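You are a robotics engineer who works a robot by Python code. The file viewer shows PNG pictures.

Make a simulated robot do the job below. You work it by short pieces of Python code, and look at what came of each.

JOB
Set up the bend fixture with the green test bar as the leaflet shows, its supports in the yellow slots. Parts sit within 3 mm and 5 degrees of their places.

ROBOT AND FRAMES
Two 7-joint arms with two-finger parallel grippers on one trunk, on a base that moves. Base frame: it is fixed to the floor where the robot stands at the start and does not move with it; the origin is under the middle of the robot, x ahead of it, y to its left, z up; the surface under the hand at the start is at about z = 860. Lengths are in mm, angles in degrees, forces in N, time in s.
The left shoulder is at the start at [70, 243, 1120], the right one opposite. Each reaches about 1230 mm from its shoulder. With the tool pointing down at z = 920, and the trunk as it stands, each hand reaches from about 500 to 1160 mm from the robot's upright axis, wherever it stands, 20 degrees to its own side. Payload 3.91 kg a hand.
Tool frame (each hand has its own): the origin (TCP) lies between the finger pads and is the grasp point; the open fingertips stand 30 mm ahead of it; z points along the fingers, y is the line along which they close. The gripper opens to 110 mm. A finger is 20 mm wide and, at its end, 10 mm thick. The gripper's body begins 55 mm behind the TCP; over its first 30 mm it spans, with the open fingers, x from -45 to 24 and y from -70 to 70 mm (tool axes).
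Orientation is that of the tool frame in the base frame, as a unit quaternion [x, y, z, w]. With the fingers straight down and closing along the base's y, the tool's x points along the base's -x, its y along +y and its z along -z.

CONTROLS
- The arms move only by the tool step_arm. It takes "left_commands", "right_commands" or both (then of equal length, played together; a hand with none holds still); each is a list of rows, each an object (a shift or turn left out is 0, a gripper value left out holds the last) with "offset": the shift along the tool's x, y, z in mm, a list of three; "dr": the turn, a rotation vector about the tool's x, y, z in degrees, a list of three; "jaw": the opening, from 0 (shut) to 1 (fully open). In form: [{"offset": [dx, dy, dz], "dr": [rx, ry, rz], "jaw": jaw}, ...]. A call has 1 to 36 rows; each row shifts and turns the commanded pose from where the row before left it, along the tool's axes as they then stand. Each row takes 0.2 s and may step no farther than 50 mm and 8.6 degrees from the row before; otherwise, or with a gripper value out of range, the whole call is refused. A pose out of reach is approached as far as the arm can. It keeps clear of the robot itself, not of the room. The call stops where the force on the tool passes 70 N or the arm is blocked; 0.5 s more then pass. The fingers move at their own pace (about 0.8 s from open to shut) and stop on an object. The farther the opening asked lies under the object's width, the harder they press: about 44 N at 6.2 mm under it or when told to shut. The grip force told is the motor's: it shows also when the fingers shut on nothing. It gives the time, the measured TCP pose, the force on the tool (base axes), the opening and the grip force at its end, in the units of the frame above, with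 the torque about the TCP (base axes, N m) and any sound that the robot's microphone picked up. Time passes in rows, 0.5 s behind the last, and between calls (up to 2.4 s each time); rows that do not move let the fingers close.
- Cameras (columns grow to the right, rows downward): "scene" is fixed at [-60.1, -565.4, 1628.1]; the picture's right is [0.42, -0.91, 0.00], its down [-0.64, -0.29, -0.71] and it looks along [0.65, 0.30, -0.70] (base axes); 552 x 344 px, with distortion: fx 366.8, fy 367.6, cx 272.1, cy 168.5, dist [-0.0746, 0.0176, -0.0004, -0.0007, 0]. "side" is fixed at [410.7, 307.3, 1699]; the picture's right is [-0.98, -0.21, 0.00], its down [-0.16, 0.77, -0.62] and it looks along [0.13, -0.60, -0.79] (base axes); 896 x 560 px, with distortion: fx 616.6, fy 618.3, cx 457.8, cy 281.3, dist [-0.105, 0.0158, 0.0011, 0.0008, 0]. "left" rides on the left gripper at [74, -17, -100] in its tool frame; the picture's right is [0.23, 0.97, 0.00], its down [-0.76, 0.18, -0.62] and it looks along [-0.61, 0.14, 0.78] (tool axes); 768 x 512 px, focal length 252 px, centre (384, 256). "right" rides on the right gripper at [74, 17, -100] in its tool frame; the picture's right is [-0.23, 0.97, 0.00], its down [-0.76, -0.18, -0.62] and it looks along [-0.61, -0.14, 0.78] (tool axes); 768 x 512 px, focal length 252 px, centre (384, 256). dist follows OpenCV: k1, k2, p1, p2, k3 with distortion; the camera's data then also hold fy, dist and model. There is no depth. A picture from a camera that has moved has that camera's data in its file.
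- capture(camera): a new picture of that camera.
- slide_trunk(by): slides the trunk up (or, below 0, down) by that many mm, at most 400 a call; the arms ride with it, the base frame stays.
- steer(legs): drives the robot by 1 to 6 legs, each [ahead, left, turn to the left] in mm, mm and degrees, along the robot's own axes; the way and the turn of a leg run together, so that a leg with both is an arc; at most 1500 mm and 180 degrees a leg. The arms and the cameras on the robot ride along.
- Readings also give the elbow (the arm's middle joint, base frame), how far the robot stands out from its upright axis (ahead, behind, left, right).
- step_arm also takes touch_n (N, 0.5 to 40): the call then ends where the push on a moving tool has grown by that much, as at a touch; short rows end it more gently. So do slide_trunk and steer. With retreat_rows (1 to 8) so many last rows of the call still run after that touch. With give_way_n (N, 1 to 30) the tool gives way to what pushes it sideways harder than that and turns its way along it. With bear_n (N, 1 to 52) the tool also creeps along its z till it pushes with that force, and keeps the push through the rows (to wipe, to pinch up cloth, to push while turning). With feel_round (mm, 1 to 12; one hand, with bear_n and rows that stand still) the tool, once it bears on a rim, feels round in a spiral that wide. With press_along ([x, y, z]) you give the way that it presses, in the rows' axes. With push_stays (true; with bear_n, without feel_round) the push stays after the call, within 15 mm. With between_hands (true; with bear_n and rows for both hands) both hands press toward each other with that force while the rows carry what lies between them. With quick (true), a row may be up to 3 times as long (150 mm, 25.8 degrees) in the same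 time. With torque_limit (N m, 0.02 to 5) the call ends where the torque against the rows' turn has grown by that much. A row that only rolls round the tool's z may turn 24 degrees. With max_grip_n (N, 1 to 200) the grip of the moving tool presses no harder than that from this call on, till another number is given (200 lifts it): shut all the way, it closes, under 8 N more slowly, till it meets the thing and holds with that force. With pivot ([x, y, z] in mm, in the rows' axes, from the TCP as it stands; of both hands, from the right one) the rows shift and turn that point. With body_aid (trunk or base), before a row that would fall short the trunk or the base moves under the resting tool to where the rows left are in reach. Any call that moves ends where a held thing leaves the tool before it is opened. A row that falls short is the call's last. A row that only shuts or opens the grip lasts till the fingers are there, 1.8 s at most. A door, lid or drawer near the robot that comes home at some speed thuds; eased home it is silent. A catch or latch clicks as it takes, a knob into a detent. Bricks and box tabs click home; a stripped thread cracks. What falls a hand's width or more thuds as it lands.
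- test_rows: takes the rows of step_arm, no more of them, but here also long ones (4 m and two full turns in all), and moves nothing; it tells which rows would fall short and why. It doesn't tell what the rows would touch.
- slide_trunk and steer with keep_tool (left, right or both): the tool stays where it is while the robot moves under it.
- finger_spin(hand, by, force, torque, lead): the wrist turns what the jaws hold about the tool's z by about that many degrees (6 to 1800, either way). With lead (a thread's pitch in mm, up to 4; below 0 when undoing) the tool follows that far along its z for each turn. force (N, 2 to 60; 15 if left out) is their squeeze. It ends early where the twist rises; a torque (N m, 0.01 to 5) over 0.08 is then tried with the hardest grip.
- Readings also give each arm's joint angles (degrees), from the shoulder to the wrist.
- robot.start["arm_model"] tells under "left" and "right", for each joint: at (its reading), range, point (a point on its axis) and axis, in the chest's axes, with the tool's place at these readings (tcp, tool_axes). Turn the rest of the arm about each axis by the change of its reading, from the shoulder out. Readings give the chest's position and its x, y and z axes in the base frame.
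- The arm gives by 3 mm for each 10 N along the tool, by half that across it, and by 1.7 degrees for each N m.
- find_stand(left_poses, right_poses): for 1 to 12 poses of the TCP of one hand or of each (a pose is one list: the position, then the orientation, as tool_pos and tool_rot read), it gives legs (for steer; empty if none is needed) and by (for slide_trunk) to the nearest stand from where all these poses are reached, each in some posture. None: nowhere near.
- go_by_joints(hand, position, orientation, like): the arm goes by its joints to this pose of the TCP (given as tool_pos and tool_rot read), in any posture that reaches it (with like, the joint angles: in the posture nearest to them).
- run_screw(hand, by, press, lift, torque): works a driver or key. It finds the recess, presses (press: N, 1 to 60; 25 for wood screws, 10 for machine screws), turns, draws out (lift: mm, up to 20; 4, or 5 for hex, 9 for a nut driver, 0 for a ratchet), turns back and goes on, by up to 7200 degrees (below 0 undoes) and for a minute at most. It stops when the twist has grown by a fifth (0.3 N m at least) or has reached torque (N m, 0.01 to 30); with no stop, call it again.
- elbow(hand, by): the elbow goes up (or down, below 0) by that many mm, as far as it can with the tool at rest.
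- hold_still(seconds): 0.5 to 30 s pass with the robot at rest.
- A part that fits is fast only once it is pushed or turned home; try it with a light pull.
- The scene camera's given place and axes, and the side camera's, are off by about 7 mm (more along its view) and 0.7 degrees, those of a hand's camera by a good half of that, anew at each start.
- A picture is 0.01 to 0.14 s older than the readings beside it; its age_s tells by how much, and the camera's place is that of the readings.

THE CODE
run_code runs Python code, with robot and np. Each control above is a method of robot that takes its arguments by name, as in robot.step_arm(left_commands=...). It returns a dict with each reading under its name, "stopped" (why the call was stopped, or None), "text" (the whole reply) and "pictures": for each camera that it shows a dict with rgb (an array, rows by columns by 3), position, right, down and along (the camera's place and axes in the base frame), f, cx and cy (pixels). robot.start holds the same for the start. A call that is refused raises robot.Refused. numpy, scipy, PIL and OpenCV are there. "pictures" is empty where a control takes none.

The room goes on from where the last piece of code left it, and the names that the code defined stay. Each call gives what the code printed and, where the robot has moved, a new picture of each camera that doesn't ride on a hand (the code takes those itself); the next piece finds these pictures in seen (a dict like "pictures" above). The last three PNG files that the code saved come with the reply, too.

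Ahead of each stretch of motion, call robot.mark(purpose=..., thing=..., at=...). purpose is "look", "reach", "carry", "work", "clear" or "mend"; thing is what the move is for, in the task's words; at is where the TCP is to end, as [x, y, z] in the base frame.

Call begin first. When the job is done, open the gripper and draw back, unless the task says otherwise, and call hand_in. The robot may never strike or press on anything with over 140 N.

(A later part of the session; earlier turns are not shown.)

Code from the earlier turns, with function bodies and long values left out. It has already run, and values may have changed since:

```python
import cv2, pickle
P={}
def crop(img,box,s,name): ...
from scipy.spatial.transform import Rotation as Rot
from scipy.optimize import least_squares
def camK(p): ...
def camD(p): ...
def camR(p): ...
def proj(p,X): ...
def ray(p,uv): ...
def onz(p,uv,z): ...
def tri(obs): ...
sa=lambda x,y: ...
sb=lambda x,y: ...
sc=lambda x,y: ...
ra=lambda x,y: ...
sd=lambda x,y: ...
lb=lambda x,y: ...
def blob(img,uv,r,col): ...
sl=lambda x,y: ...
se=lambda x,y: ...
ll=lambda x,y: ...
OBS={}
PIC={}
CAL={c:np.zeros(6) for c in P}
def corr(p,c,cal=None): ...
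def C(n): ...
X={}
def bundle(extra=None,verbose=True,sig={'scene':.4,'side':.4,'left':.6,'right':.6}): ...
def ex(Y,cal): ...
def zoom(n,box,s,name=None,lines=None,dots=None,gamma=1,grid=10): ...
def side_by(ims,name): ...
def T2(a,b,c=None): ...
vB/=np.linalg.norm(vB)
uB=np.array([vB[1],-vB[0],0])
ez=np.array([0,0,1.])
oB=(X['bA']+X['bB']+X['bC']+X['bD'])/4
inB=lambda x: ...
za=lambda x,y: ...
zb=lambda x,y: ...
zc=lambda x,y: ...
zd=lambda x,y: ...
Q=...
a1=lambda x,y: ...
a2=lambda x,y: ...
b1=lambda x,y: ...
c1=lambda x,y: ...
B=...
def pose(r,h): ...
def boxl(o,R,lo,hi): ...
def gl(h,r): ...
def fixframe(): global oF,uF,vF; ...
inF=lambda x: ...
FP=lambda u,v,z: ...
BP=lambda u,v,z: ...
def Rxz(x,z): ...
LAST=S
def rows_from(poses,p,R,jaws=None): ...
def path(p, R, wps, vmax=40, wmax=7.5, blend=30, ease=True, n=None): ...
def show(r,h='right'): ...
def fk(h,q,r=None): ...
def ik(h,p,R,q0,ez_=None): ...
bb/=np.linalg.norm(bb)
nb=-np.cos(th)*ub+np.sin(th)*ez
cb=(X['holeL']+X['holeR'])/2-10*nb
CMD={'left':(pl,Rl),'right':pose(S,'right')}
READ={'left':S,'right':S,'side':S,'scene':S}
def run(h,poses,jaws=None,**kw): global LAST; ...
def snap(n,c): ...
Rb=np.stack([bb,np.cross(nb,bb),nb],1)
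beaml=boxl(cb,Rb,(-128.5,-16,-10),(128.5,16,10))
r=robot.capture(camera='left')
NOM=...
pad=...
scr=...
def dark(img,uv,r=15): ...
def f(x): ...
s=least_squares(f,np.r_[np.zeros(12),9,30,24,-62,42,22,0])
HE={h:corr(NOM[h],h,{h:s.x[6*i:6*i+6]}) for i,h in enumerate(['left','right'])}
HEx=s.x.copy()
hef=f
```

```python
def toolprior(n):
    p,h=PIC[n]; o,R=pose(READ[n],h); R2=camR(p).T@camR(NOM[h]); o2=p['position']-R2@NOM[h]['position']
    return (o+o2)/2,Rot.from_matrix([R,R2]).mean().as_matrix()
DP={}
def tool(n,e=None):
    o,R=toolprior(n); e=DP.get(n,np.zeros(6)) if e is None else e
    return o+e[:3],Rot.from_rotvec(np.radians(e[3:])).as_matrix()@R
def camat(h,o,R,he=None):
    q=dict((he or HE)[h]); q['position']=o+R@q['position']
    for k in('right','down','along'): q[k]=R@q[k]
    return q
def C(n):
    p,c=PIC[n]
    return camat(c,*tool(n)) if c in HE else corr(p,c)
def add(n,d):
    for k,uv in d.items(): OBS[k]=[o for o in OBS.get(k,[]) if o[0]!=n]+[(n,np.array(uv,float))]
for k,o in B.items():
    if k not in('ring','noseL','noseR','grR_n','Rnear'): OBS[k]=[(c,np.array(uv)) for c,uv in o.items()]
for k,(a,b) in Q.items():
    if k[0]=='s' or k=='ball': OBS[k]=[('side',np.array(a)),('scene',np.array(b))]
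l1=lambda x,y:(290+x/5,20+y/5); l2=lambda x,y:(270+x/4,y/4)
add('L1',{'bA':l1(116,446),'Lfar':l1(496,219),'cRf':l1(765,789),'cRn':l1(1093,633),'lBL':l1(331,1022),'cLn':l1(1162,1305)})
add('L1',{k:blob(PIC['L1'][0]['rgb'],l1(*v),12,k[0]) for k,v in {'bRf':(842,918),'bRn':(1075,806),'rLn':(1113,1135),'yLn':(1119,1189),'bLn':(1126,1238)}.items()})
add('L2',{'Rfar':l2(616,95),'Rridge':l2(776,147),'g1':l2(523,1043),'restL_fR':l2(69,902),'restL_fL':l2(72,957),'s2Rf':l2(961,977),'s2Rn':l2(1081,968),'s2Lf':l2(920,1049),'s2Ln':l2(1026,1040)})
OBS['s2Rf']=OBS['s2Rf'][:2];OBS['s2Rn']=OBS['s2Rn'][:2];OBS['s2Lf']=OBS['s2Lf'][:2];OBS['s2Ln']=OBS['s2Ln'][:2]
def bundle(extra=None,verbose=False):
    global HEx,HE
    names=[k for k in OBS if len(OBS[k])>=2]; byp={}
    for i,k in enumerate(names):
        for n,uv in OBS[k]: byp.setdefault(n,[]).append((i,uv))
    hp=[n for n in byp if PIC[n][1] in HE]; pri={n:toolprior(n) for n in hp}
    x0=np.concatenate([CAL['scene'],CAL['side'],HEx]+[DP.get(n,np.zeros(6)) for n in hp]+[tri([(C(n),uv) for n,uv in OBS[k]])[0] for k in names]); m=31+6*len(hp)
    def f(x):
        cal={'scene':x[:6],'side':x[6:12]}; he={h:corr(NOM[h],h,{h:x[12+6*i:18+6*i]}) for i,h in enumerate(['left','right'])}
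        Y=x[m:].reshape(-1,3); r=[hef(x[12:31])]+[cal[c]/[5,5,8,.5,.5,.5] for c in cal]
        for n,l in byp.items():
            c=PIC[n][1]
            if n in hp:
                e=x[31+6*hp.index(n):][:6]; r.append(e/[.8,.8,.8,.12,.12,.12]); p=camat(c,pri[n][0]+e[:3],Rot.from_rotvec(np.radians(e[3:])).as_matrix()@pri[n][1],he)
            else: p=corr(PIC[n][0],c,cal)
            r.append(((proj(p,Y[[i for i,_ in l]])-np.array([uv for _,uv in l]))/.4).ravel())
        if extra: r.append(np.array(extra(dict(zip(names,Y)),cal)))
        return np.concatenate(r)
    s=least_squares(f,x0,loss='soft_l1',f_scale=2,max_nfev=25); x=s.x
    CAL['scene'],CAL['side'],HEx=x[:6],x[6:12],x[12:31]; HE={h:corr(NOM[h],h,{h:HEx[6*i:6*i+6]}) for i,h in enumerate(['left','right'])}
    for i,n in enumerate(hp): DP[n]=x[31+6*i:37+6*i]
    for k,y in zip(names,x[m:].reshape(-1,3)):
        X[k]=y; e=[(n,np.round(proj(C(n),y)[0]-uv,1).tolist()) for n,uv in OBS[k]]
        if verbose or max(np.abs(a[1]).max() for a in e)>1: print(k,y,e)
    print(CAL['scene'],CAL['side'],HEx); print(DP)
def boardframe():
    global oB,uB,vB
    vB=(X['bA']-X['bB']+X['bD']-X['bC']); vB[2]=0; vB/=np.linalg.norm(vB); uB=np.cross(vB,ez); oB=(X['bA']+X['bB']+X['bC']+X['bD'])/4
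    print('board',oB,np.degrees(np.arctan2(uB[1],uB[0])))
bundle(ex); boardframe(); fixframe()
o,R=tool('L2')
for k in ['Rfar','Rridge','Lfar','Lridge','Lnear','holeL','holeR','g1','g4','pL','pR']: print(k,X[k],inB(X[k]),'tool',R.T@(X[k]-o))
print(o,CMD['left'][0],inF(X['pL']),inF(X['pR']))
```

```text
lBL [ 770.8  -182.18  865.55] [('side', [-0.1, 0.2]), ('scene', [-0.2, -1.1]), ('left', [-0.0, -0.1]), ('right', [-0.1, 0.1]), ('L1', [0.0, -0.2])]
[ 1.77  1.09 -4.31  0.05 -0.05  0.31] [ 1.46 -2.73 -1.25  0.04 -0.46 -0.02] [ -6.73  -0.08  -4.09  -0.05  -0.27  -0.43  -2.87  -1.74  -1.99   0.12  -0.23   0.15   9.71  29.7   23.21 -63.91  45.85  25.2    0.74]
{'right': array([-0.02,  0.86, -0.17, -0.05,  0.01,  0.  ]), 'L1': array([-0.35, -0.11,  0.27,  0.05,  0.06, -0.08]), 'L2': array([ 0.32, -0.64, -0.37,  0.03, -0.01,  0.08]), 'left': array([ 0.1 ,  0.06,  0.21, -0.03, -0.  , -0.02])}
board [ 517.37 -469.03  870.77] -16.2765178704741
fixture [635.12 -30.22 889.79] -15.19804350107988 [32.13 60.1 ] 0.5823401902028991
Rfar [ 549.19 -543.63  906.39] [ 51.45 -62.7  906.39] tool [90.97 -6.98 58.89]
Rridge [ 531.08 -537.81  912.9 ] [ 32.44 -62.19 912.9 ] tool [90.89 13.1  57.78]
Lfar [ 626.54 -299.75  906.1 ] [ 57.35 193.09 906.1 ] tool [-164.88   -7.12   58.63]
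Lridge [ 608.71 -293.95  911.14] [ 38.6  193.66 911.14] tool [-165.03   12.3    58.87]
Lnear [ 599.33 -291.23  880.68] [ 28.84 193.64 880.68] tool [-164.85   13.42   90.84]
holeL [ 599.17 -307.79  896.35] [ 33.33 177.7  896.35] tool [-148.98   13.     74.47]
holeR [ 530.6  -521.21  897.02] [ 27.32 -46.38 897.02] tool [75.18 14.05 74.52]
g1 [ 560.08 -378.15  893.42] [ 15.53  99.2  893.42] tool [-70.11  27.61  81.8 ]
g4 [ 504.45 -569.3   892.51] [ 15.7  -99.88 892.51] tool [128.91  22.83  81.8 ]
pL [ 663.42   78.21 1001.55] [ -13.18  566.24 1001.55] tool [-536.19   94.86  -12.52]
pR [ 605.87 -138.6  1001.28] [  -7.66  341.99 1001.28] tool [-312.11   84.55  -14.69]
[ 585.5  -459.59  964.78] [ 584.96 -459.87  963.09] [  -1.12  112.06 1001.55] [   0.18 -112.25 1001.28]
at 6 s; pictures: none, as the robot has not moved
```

```python
p,R=CMD['left']; g=p+R@[3,3,48]
robot.mark(purpose='reach',thing='red loading beam',at=g.tolist())
ps=[(p+R@d,R) for d in ([1.2,1.2,8],[3,3,20],[3,3,32],[3,3,42],[3,3,48])]
r=run('left',ps,touch_n=6)
snap('L3','left')
if r['stopped'] is None:
    r=run('left',[CMD['left']],jaws=[0]); snap('L4','left')
```

```text
miss [1.1  0.4  2.53] [-0.21 -0.18  0.17]
t 8.2 stopped None pos [ 569.8 -457.4  920.3] B [ 47.07  25.85 920.3 ] F [  48.95 -429.36  920.3 ] 
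 open 33.9 grip 0.0 F [0.4, 0.3, -0.5] T [0.02, 0.0, 0.01] 
 q [92.2, -18.7, -93.2, 71.0, 107.8, -91.4, 161.8] elbow [570.0, 36.0, 1138.3] chest [8.4, -8.3, 1118.2]
miss [0.6  2.2  3.13] [-0.08  0.05  0.23]
t 8.9 stopped None pos [ 569.3 -455.6  920.9] B [ 46.08  27.44 920.9 ] F [  48.   -427.75  920.9 ] 
 open 19.6 grip 44.1 F [-0.3, 0.2, 0.7] T [0.06, 0.06, 0.01] 
 q [92.1, -18.7, -93.2, 71.0, 108.0, -91.6, 161.7] elbow [570.0, 36.0, 1138.3] chest [8.3, -8.3, 1118.2]
at 9 s; pictures: scene, side, L3.png, L4.png
```

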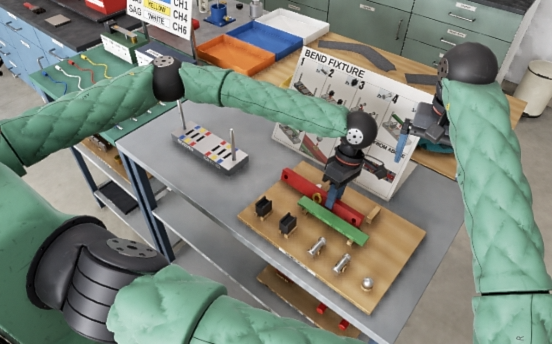

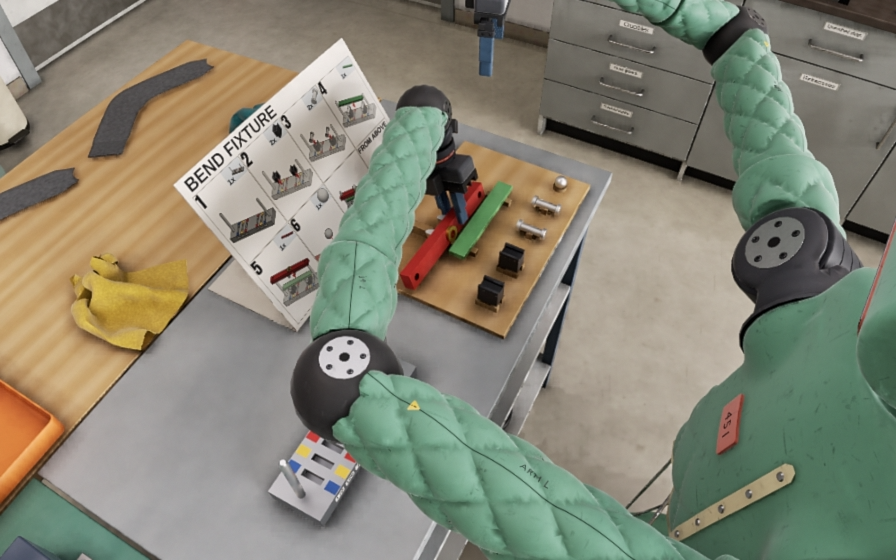

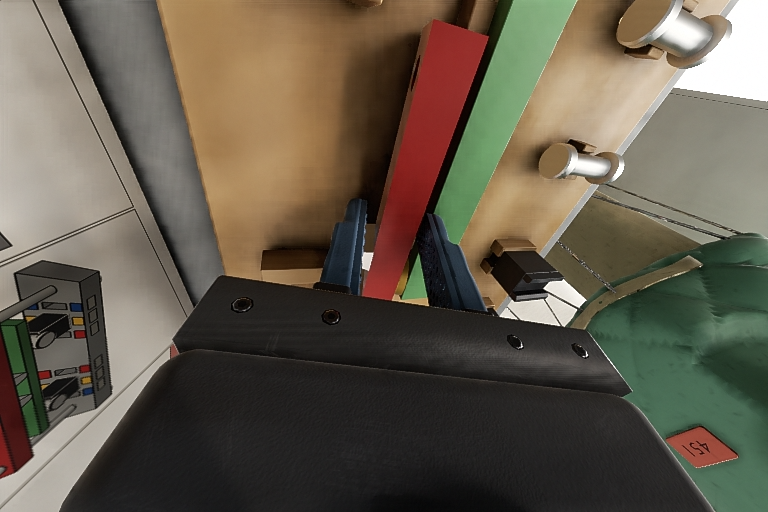

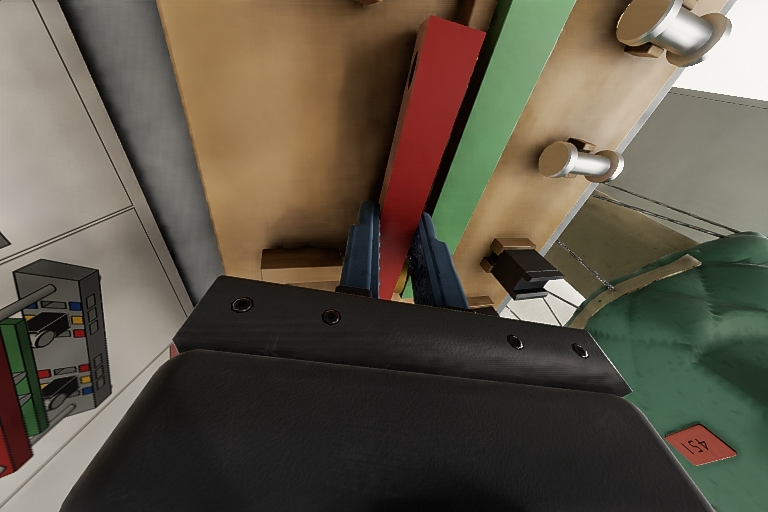

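```python
p,R=CMD['left']; RLev=Rxz(vF,uF); wait=FP(-30,370,1080)
robot.mark(purpose='carry',thing='red loading beam',at=wait.tolist())
ps=[(p+R@[0,0,-d],R) for d in (5,16,34,56,74,84)]
r=run('left',ps); snap('L5','left')
p,R=CMD['left']
n=34
pp=path(p,R,[(BP(75,90,1110),R),(FP(20,60,1150),R),(wait,R)],blend=120,n=n)
w=np.minimum(np.minimum((np.arange(n))/4,(n-np.arange(n))/3),1); ss=np.cumsum(w)/w.sum()
Rrel=Rot.from_matrix(RLev@(R@Rot.from_euler('z',180,degrees=True).as_matrix()).T).as_rotvec()
carry=[(a[0],Rot.from_rotvec(Rrel*s).as_matrix()@R@Rot.from_euler('z',180*s,degrees=True).as_matrix()) for a,s in zip(pp,ss)]
rw=rows_from(carry,p,R); print(max(np.linalg.norm(a['offset']) for a in rw),max(np.linalg.norm(a['dr']) for a in rw))
print(robot.test_rows(left_commands=rw)['text'])
q=np.array(LAST['left_joint angles'])
for a,b in carry[::3]:
    q,e,el=ik('left',a,b,q,1180); print(inF(a),'long',inF(a+b@[-168,0,26]),'short',inF(a+b@[88,0,26]),q.round(),round(e,1))
```

```text
miss [-1.94  2.68 -9.42] [-0.01 -0.04  0.22]
t 10.3 stopped stopped in row 5 (left hand): the held thing left the tool; the commanded pose is now the measured one pos [ 588.8 -462.2  989.1] B [ 66.65  26.57 989.1 ] F [  68.55 -429.01  989.1 ] 
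 open 0.0 grip 34.2 F [0.2, -0.4, -0.2] T [-0.01, 0.0, 0.0] 
 q [96.2, -19.6, -90.0, 67.1, 110.7, -95.5, 159.8] elbow [563.4, 26.7, 1173.9] chest [8.2, -8.4, 1118.5]
32.810167471876554 6.785262923371715
every row is in reach
[  69.19 -424.72  997.29] long [  69.03 -256.57  972.3 ] short [  58.4  -512.35  972.3 ] [ 97. -20. -91.  65. 112. -95. 158.] 0.0
[  73.95 -391.77 1058.89] long [ 101.13 -226.68 1028.83] short [  52.33 -477.89 1035.72] [  96.  -16.  -82.   70.  104. -101.  152.] 0.0
[  72.59 -340.6  1099.28] long [ 153.   -193.03 1073.6 ] short [  30.25 -417.68 1073.11] [  96.  -10.  -77.   80.   94. -103.  138.] 0.0
[  63.02 -255.38 1120.3 ] long [ 186.87 -139.   1116.16] short [   5.09 -316.27 1083.47] [  95.   -0.  -75.   94.   86. -102.  122.] 0.0
[  51.57 -171.41 1128.26] long [ 201.73  -96.92 1156.61] short [ -13.19 -210.48 1076.3 ] [  95.    9.  -75.  105.   79. -100.  105.] 0.0
[  40.34  -89.09 1135.99] long [ 196.12  -63.28 1198.97] short [ -20.88 -102.75 1069.02] [ 95.  19. -75. 115.  71. -97.  86.] 0.0
[  28.99   -6.9  1141.96] long [ 170.77  -32.08 1232.32] short [ -19.09    6.09 1064.89] [ 96.  30. -76. 124.  63. -92.  67.] 0.0
[  17.08   74.67 1139.55] long [ 130.6     0.85 1242.34] short [ -11.25  113.12 1061.2 ] [ 97.  42. -79. 130.  54. -83.  48.] 0.0
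[   4.56  155.57 1128.14] long [  83.93   39.91 1224.18] short [  -1.96  215.95 1059.35] [ 99.  54. -87. 135.  42. -71.  32.] 0.0
[  -8.39  235.99 1110.26] long [  40.3    89.12 1180.67] short [   3.92  312.78 1061.55] [104.  65. -99. 138.  26. -58.  20.] 0.0
[ -21.35  316.4  1092.1 ] long [   8.27  151.81 1122.68] short [   2.45  402.54 1071.3 ] [ 113.   73. -116.  137.    4.  -46.   15.] 0.0
[ -30.  370. 1080.] long [  -4.  202. 1080.] short [  -4.  458. 1080.] [ 123.   77. -131.  134.  -15.  -41.   18.] 0.0
at 10 s; pictures: scene, side, L5.png
```

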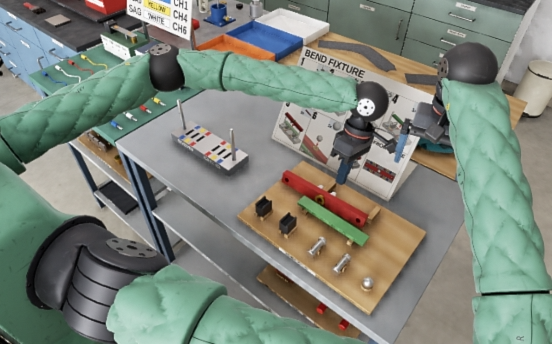

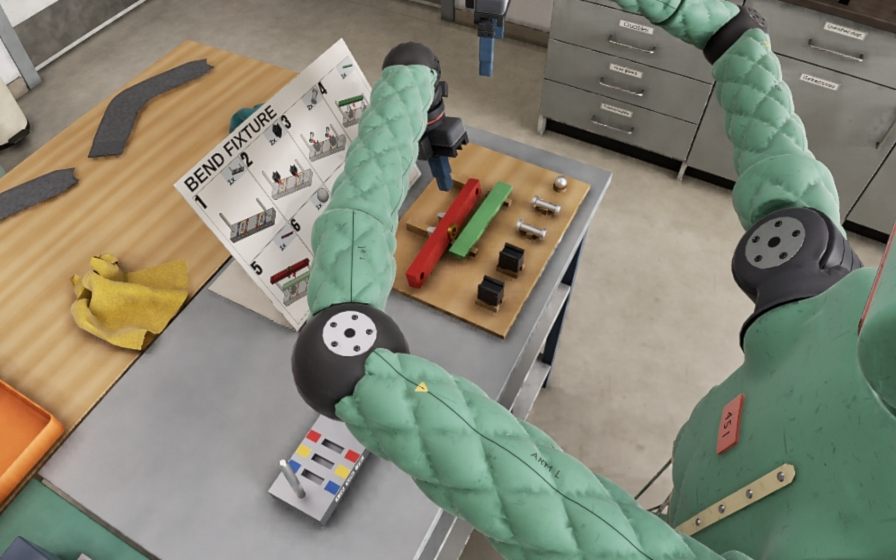

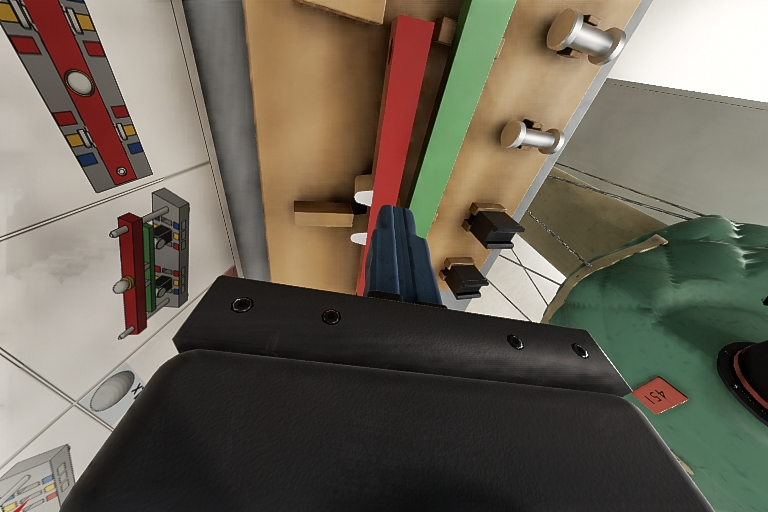

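```python
print(r['text'])
for c in('side','scene'): PIC[c+'5']=(seen[c],c); READ[c+'5']=LAST
side_by([zoom('L3',(330,0,510,310),4,gamma=.6,grid=20),zoom('L4',(330,0,510,310),4,gamma=.6,grid=20)],'a.png')
zoom('L5',(280,0,640,310),4,'b.png',gamma=.7,grid=20)
side_by([zoom('side5',(395,170,520,295),8,gamma=.8),zoom('scene5',(275,160,385,250),8,gamma=.8)],'c.png')
```

```text
time: 10.3
left_tool_pos: [588.8, -462.2, 989.1]
left_tool_rot: [-0.585, 0.799, 0.112, -0.082]
left_ft_force: [0.2, -0.4, -0.2]
left_wrist_torque: [-0.01, 0.0, 0.0]
left_opening: 0.0
left_grasp_force: 34.2
left_joint angles: [96.2, -19.6, -90.0, 67.1, 110.7, -95.5, 159.8]
left_elbow: [563.4, 26.7, 1173.9]
right_tool_pos: [539.3, -635.5, 1149.4]
right_tool_rot: [0.0, 1.0, 0.001, -0.002]
right_ft_force: [-0.5, -0.2, -0.6]
right_wrist_torque: [0.0, -0.01, -0.04]
right_opening: 110.1
right_grasp_force: 0.1
right_joint angles: [42.1, 89.4, -15.2, 112.5, -79.9, 114.8, -155.1]
right_elbow: [107.2, -784.7, 1131.0]
left joints allow a turn about the tool's z of: [330.0, -10.0]
trunk travel left (down, up): [-564.0, 376.0]
robot x, y, heading: [-0.1, -2.5, 0.1]
stands out: [695.0, 270.0, 321.0, 870.0]
chest position: [8.2, -8.4, 1118.5]
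chest axes: [[1.0, 0.0001, -0.0076], [0.0, 1.0, 0.0076], [0.0076, -0.0076, 0.9999]]
stopped in row 5 (left hand): the held thing left the tool; the commanded pose is now the measured one
at 10 s; pictures: a.png, b.png, c.png
```

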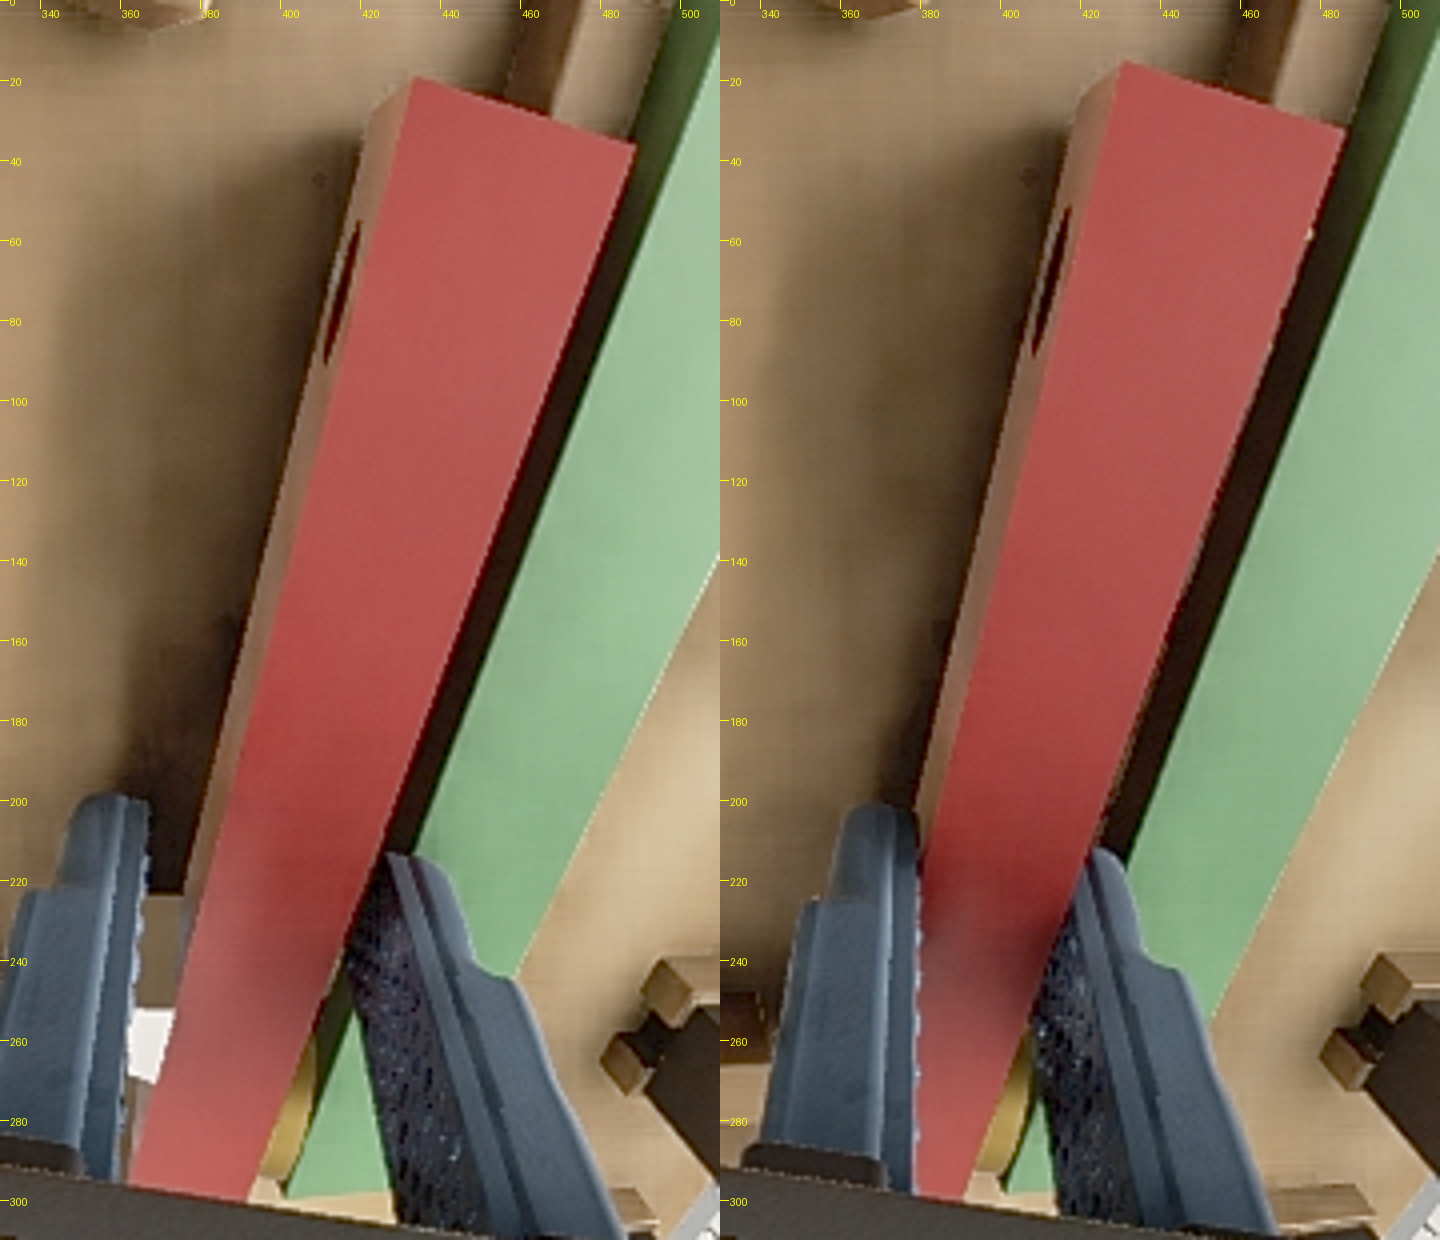

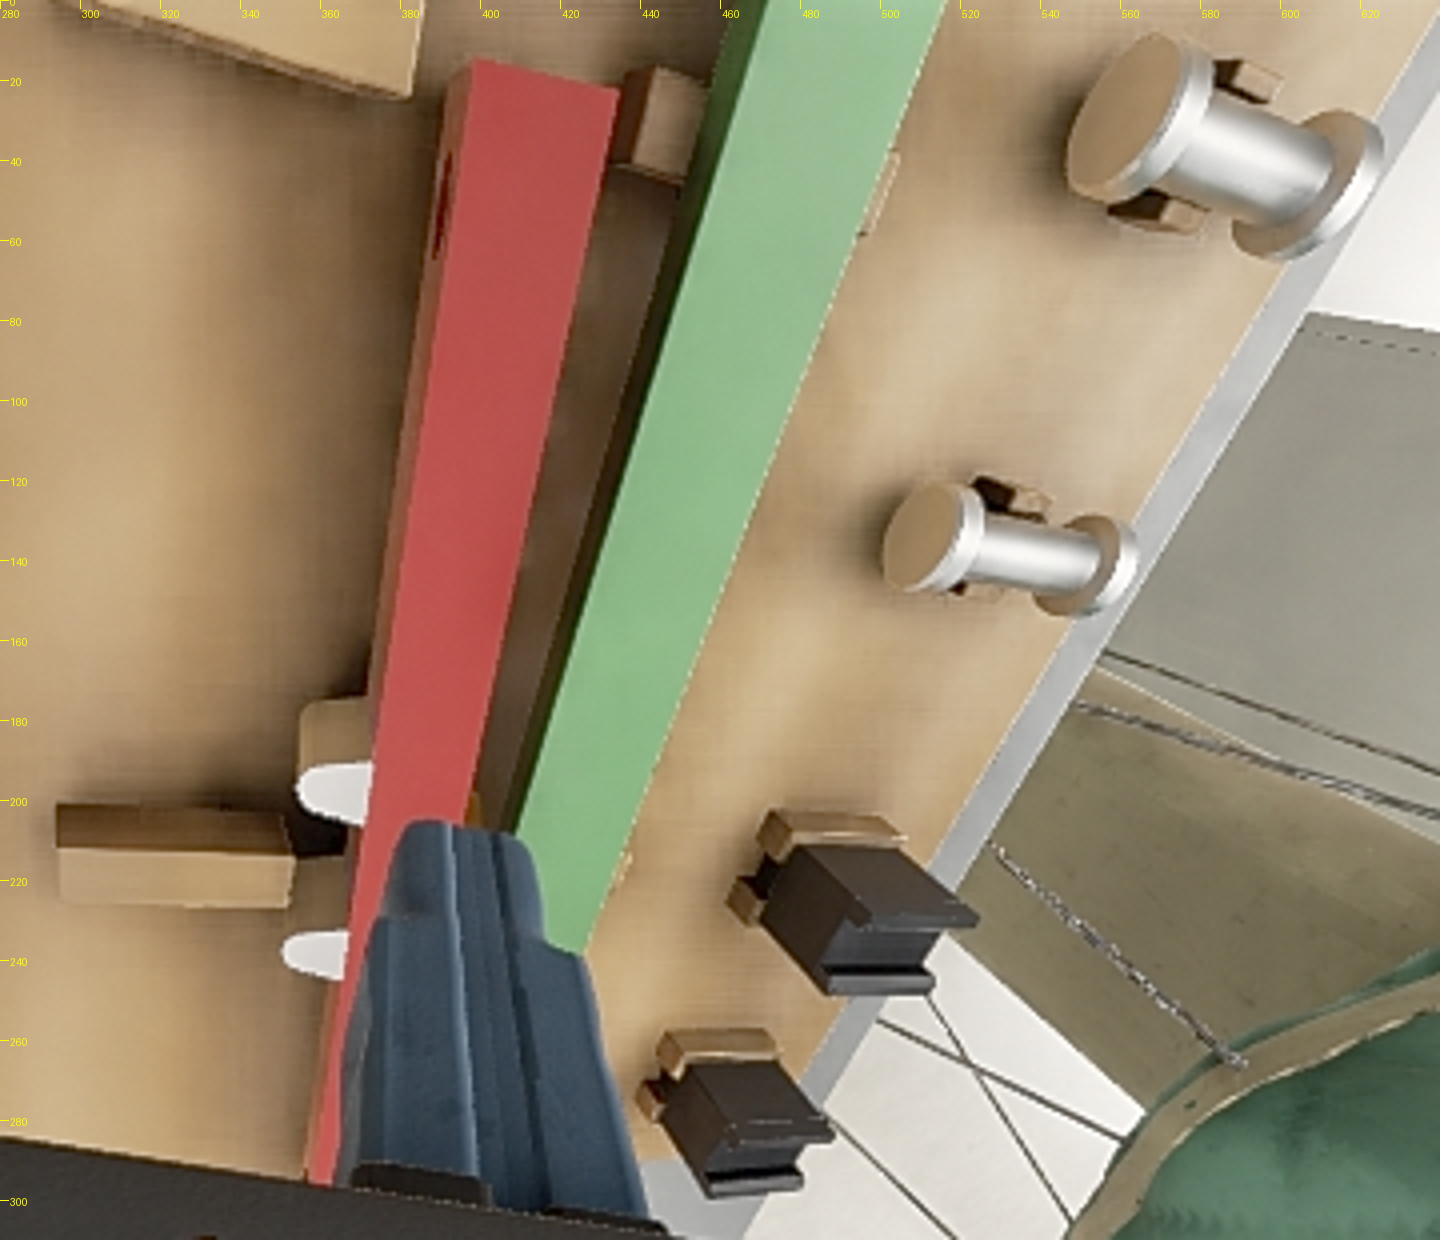

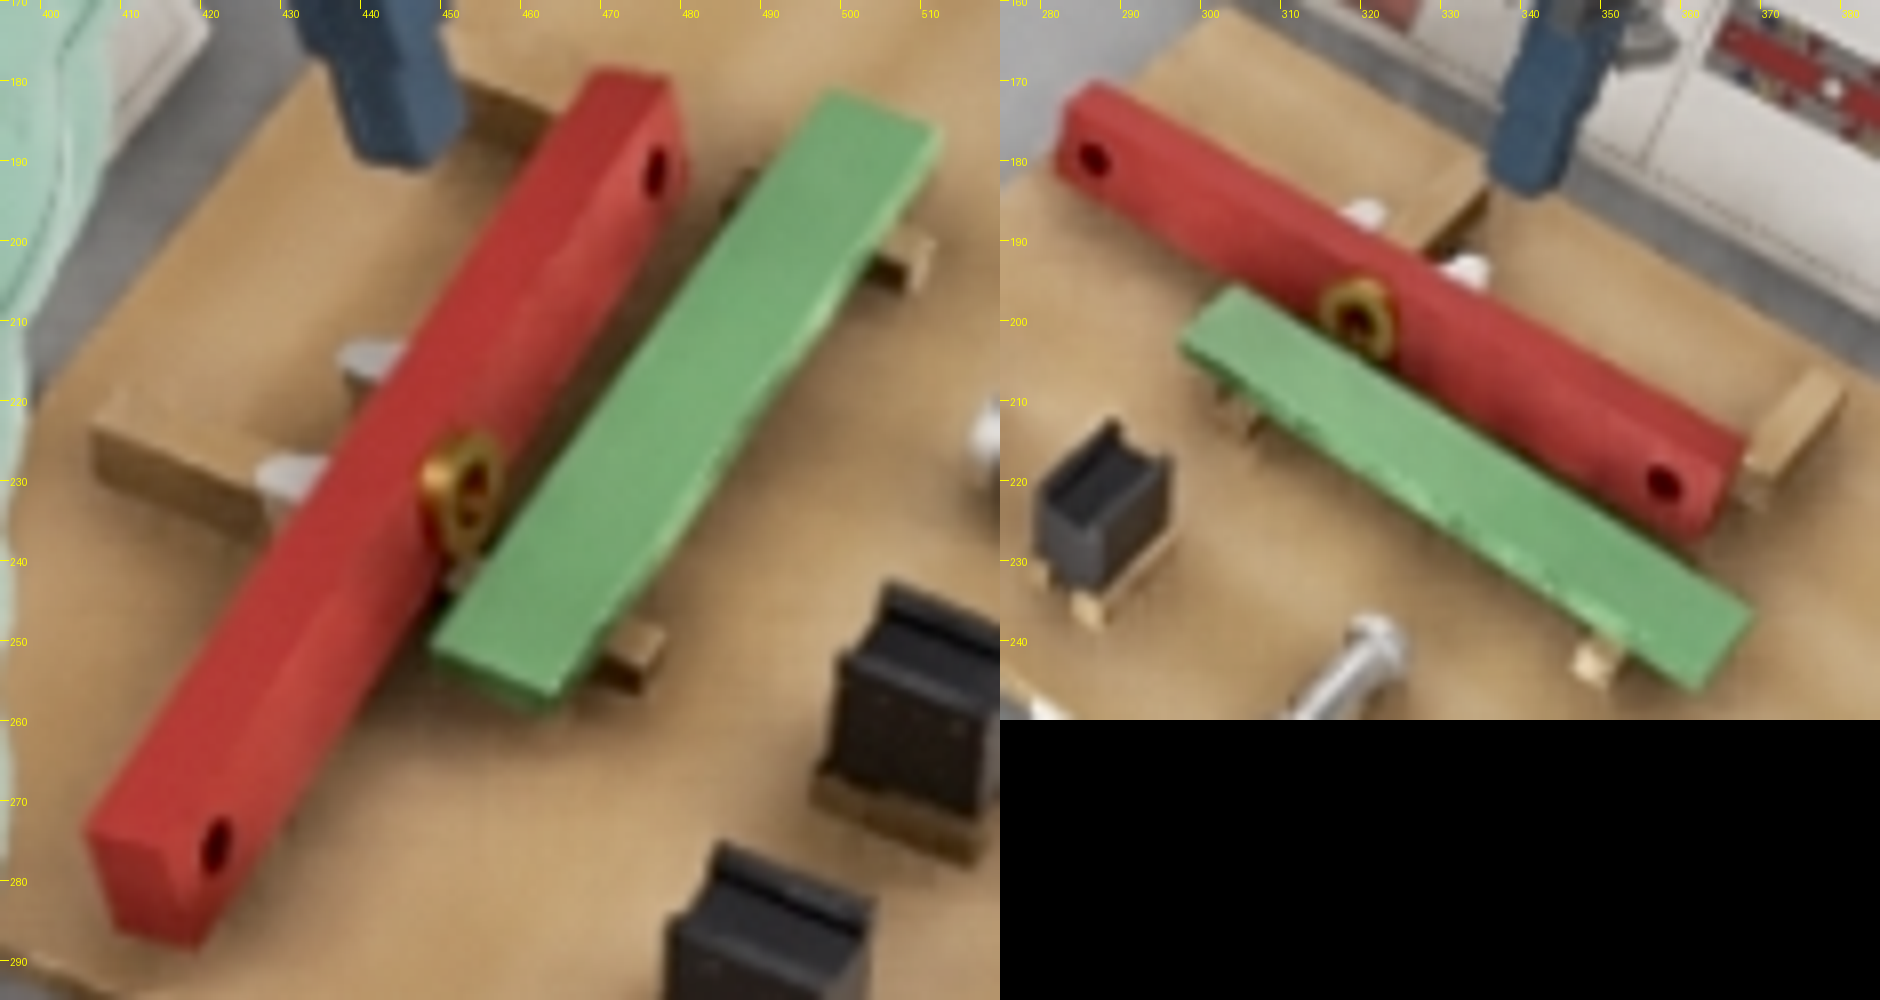

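```python
l3=lambda x,y:(330+x/4,y/4); l4=lambda x,y:(330+(x-720)/4,y/4); l5=lambda x,y:(280+x/4,y/4); s5=lambda x,y:(395+x/8,170+y/8); c5=lambda x,y:(275+(x-1000)/8,160+y/8)
for z in (8,12,16,20):
    a=onz(HE['left'],l4(1125,60),z); b=onz(HE['left'],l4(1346,129),z); c=onz(HE['left'],l4(963,1198),z); print(z,a,b,c)
add('L3',{'Rfar':l3(414,75),'Rridge':l3(637,146),'g1':l3(285,1198)})
add('L5',{'restL_fR':l5(58,848),'restL_fL':l5(61,904),'restR_nL':l5(411,96)})
add('L2',{'restR_nL':l2(471,46)})
add('L5',{'Rfar2':l5(473,57),'Rridge2':l5(620,91),'noseR2':l5(297,788),'noseL2':l5(282,952),'restL_nR':l5(296,857),'restL_nL':l5(289,909)})
add('side5',{'Rfar2':s5(594,66),'Rridge2':s5(667,76),'Lfar2':s5(84,828),'Lridge2':s5(163,847),'Lnear2':s5(197,955),'Llow2':s5(117,932),'hL2':s5(216,845),'hR2':s5(656,173),'noseR2':s5(336,357),'noseL2':s5(256,474),'ring2':s5(472,480)})
add('scene5',{'Lfar2':c5(1100,78),'Lridge2':c5(1066,100),'Lnear2':c5(1052,178),'Rfar2':c5(1752,443),'hL2':c5(1094,159),'hR2':c5(1663,483),'ring2':c5(1355,322)})
add('right',{'restL_nL':c1(748,392),'restL_nR':c1(678,385)})
bundle(ex); boardframe(); fixframe()
for k in ['Rfar2','Rridge2','Lfar2','Lridge2','Lnear2','hL2','hR2','ring2','noseR2','noseL2','restL_nR','restL_nL','restR_nL','g1','g4']: print(k,X[k],inB(X[k]))
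```

```text
8 [ 88.48 -10.79   8.  ] [88.68  8.45  8.  ] [-45.36   9.12   8.  ]
12 [ 88.96 -10.31  12.  ] [89.17  9.62 12.  ] [-49.69  10.32  12.  ]
16 [89.45 -9.83 16.  ] [89.67 10.8  16.  ] [-54.02  11.51  16.  ]
20 [89.93 -9.35 20.  ] [90.16 11.97 20.  ] [-58.35  12.71  20.  ]
lBL [ 770.44 -182.15  865.95] [('side', [-0.1, 0.2]), ('scene', [-0.2, -1.1]), ('left', [-0.0, -0.1]), ('right', [-0.2, 0.1]), ('L1', [0.1, -0.2])]
[ 1.36  0.92 -4.22  0.05 -0.06  0.31] [ 1.35 -2.64 -1.14  0.03 -0.47 -0.03] [ -6.76   0.01  -4.26  -0.08  -0.28  -0.44  -2.85  -1.66  -2.15   0.1   -0.23   0.15   9.72  29.7   23.18 -64.01  45.92  25.24   0.78]
{'right': array([-0.04,  1.17, -0.14, -0.05,  0.01,  0.  ]), 'L1': array([-0.49,  0.08,  0.31,  0.06,  0.07, -0.09]), 'L2': array([ 0.1 , -0.04, -0.47,  0.05, -0.01,  0.11]), 'left': array([ 0.02,  0.  ,  0.26, -0.03, -0.  , -0.03]), 'L3': array([ 0.21,  0.02,  0.11,  0.01, -0.  ,  0.01]), 'L5': array([ 0.24, -1.09, -0.14, -0.04, -0.  , -0.03])}
board [ 517.08 -468.77  871.22] -16.290710420938407
fixture [634.89 -30.23 890.17] -15.21280954417795 [32.11 60.07] 0.5812089130088225
Rfar2 [ 557.46 -551.99  905.1 ] [ 62.1  -68.56 905.1 ]
Rridge2 [ 538.45 -547.26  910.38] [ 42.53 -69.35 910.38]
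Lfar2 [ 617.27 -303.08  906.49] [ 49.68 187.14 906.49]
Lridge2 [ 598.95 -298.29  910.62] [ 30.76 186.6  910.62]
Lnear2 [ 592.79 -296.97  877.28] [ 24.48 186.13 877.28]
hL2 [ 591.81 -312.87  894.97] [ 27.99 170.6  894.97]
hR2 [ 538.4  -530.39  894.63] [ 37.75 -53.17 894.63]
ring2 [ 559.26 -421.21  898.53] [ 27.14  57.48 898.53]
noseR2 [ 596.61 -449.39  901.93] [ 70.9   40.91 901.93]
noseL2 [ 606.07 -410.46  902.37] [ 69.05  80.93 902.37]
restL_nR [ 598.12 -426.58  890.88] [ 65.95  63.23 890.88]
restL_nL [ 601.93 -414.11  892.13] [ 66.1   76.27 892.13]
restR_nL [ 562.25 -548.64  891.17] [ 65.76 -64.   891.17]
g1 [ 559.87 -377.92  893.73] [ 15.59  99.2  893.73]
g4 [ 504.2  -568.98  892.94] [ 15.75 -99.8  892.94]
at 10 s; pictures: none, as the robot has not moved
```

```python
bb=(X['hL2']-X['hR2'])+(X['Lfar2']-X['Rfar2'])+(X['Lridge2']-X['Rridge2']); bb[2]=0; bb/=np.linalg.norm(bb); ub=np.cross(bb,ez)
th=np.radians(13); wb=np.sin(th)*ub+np.cos(th)*ez; nb=-np.cos(th)*ub+np.sin(th)*ez
cb=(X['Lfar2']+X['Rfar2']+X['Lridge2']+X['Rridge2'])/4-16*wb
print(inB(cb),inB((X['hL2']+X['hR2'])/2-10*nb))
Rpick=Rxz(-bb,-wb); gp=cb+4*nb+27*wb
p,R=CMD['left']; o5,R5=tool('L5'); print(p-o5)
CMD['left']=(o5,R5)
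robot.mark(purpose='mend',thing='red loading beam',at=gp.tolist())
ps=path(o5,R5,[(gp+42*wb,Rpick),(gp+28*wb,Rpick)],vmax=18,blend=12)
r=run('left',ps,jaws=[31/110]*len(ps)); snap('L6','left')
Rb=np.stack([bb,np.cross(nb,bb),nb],1)
beaml=boxl(cb,Rb,(-128,-16,-10),(128,16,10))
zoom('L6',(290,130,490,310),7,'a.png',gamma=.7,lines=beaml+gl('left',LAST)[12:12],dots=[X[k] for k in ['restL_nR','restL_nL','restL_fR','restL_fL','g1','noseR2','noseL2']])
```

```text
[ 42.67  58.79 892.56] [ 42.6   59.17 892.55]
[-1.03  1.48  0.17]
miss [-1.77 -1.49 -1.25] [ 0.09  0.08 -0.01]
t 11.9 stopped None pos [ 581.  -427.8  945.8] B [ 49.86  57.25 945.8 ] F [  52.33 -397.78  945.8 ] 
 open 31.0 grip 0.1 F [-0.2, 0.6, -0.1] T [-0.01, -0.04, 0.03] 
 q [94.2, -14.5, -92.2, 76.3, 107.0, -90.5, 166.7] elbow [585.5, 69.5, 1156.7] chest [8.5, -8.0, 1118.6]
at 12 s; pictures: scene, side, L6.png, a.png
```

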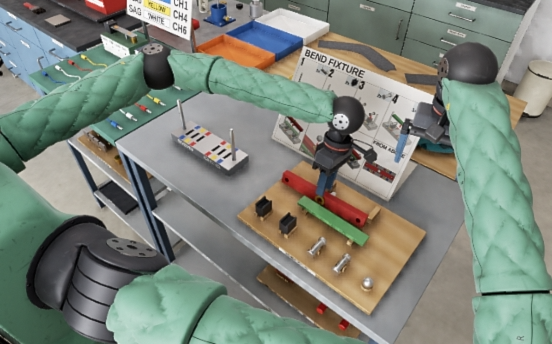

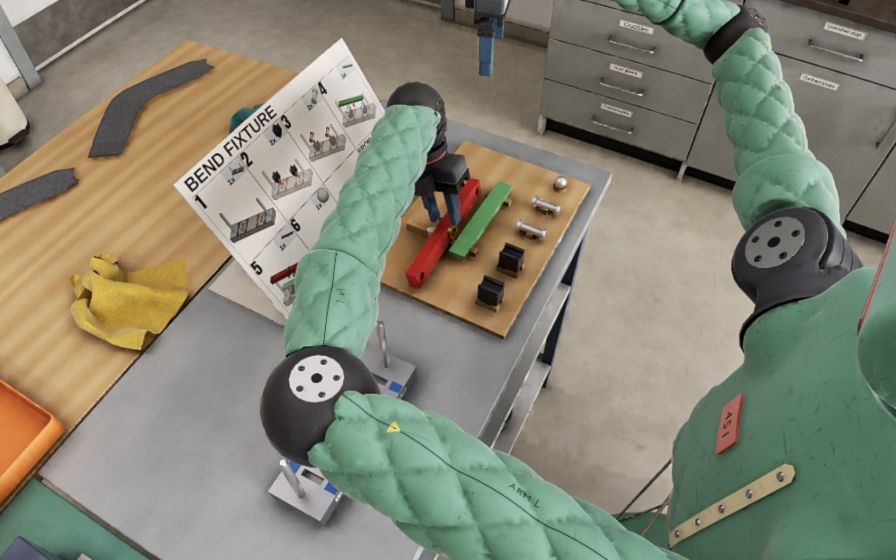

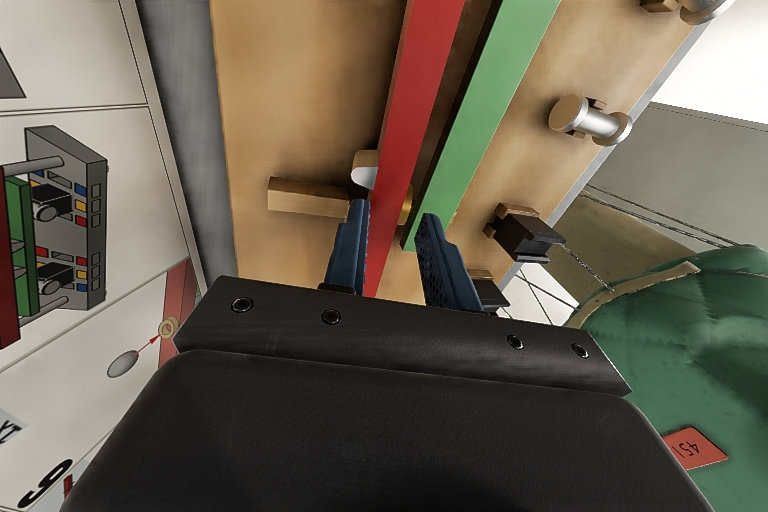

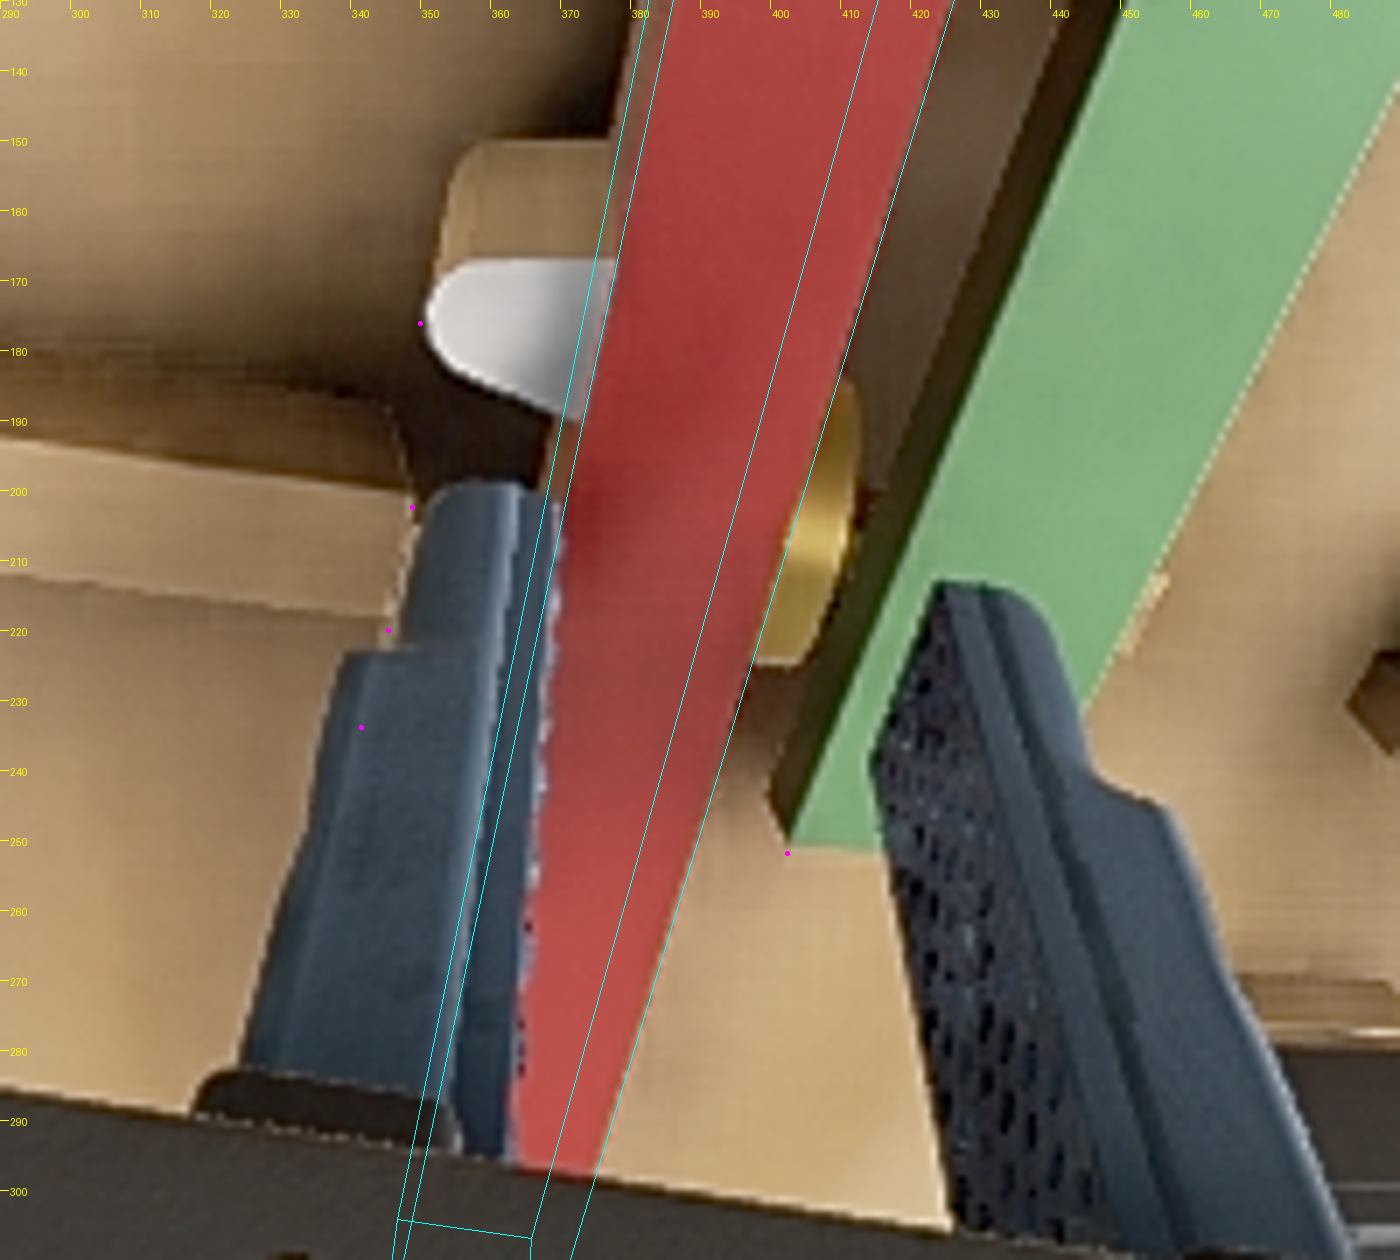

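```python
l6=lambda x,y:(290+x/7,130+y/7)
add('L6',{'noseR2':l6(425,315),'restL_nR':l6(417,494),'restL_nL':l6(392,618),'g1':l6(787,845)})
def fitpic(n,ks=None):
    l=[(k,uv) for k in OBS for m,uv in OBS[k] if m==n and k in X and (ks is None or k in ks)]
    f=lambda e:np.r_[e/[.8,.8,.8,.12,.12,.12],((proj(camat(PIC[n][1],*tool(n,e)),[X[k] for k,_ in l])-[uv for _,uv in l])/.5).ravel()]
    s=least_squares(f,np.zeros(6)); DP[n]=s.x; print(n,s.x,np.abs(s.fun[6:]).max()*.5)
fitpic('L6'); o,R=tool('L6')
for k in ['Rfar2','Rridge2','Lfar2','Lridge2','noseR2','noseL2','restL_nR','restL_nL','g1','g4']: print(k,R.T@(X[k]-o))
for z in (37,38,39): print(z,[onz(HE['left'],l6(*a),z)[:2] for a in [(668,0),(950,0),(616,258),(584,421),(425,315),(751,662),(593,1178)]])
print('ring',onz(HE['left'],l6(848,535),41))
```

```text
L6 [ 0.47  0.54  0.84  0.03 -0.01  0.03] 0.4378750634199946
Rfar2 [127.96 -15.56  38.81]
Rridge2 [127.87   4.71  38.12]
Lfar2 [-128.04  -14.32   38.04]
Lridge2 [-128.35    5.05   38.32]
noseR2 [ 18.99 -29.62  38.94]
noseL2 [-21.07 -29.47  38.58]
restL_nR [ -3.51 -28.29  50.63]
restL_nL [-16.53 -28.73  49.27]
g1 [-41.69  19.78  58.98]
g4 [157.12  28.13  61.45]
37 [array([ 46.56, -15.65]), array([51.15,  4.36]), array([ 27.44, -15.39]), array([ 13.48, -15.14]), array([ 19.52, -29.47]), array([-6.2 ,  4.62]), array([-78.21,   4.61])]
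38 [array([ 46.36, -15.59]), array([50.97,  4.56]), array([ 27.1 , -15.33]), array([ 13.04, -15.07]), array([ 19.12, -29.51]), array([-6.78,  4.82]), array([-79.3 ,   4.82])]
39 [array([ 46.16, -15.52]), array([50.8 ,  4.77]), array([ 26.76, -15.27]), array([ 12.61, -15.01]), array([ 18.73, -29.55]), array([-7.36,  5.03]), array([-80.39,   5.02])]
ring [ 6.32 10.57 41.  ]
at 12 s; pictures: none, as the robot has not moved
```

```python
for uv in [l6(343,652),l6(398,648),l6(1165,808),l6(1092,775)]:
    o_,d_=ray(HE['left'],uv); print(o_+d_*(9.7-o_[0])/d_[0])
p,R=CMD['left']
ps=[(p+R@d,R) for d in ([-.5,-1.3,4],[-.5,-1.3,12],[-.5,-1.3,21],[-.5,-1.3,27.8])]
r=run('left',ps,touch_n=5); snap('L7','left')
if r['stopped'] is None:
    r=run('left',[CMD['left']],jaws=[0]); snap('L8','left')
    side_by([zoom(n,(300,130,490,310),4,gamma=.7) for n in('L7','L8')],'a.png')
```

```text
[  9.7  -30.13   0.32]
[  9.7  -26.58   2.15]
[ 9.7  29.7   0.35]
[ 9.7  24.59  2.93]
miss [-1.54  0.24 -1.57] [ 0.25  0.22 -0.19]
t 13.4 stopped None pos [ 576.5 -424.4  918.1] B [ 44.58  59.25 918.1 ] F [  47.09 -395.68  918.1 ] 
 open 31.0 grip 0.1 F [0.3, 0.1, -0.2] T [0.0, 0.01, 0.0] 
 q [93.1, -14.5, -94.0, 77.1, 106.4, -88.6, 166.8] elbow [586.1, 72.6, 1143.8] chest [8.6, -8.0, 1118.4]
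miss [-1.54 -0.56  0.03] [0.2  0.13 0.23]
t 13.9 stopped None pos [ 576.5 -425.2  919.7] B [ 44.81  58.49 919.7 ] F [  47.3  -396.45  919.7 ] 
 open 25.5 grip 43.9 F [-0.1, 0.1, 0.2] T [0.0, -0.1, -0.01] 
 q [93.1, -14.4, -94.0, 77.2, 106.4, -88.5, 167.4] elbow [586.1, 72.6, 1143.8] chest [8.3, -7.8, 1118.4]
at 14 s; pictures: scene, side, L7.png, L8.png, a.png
```

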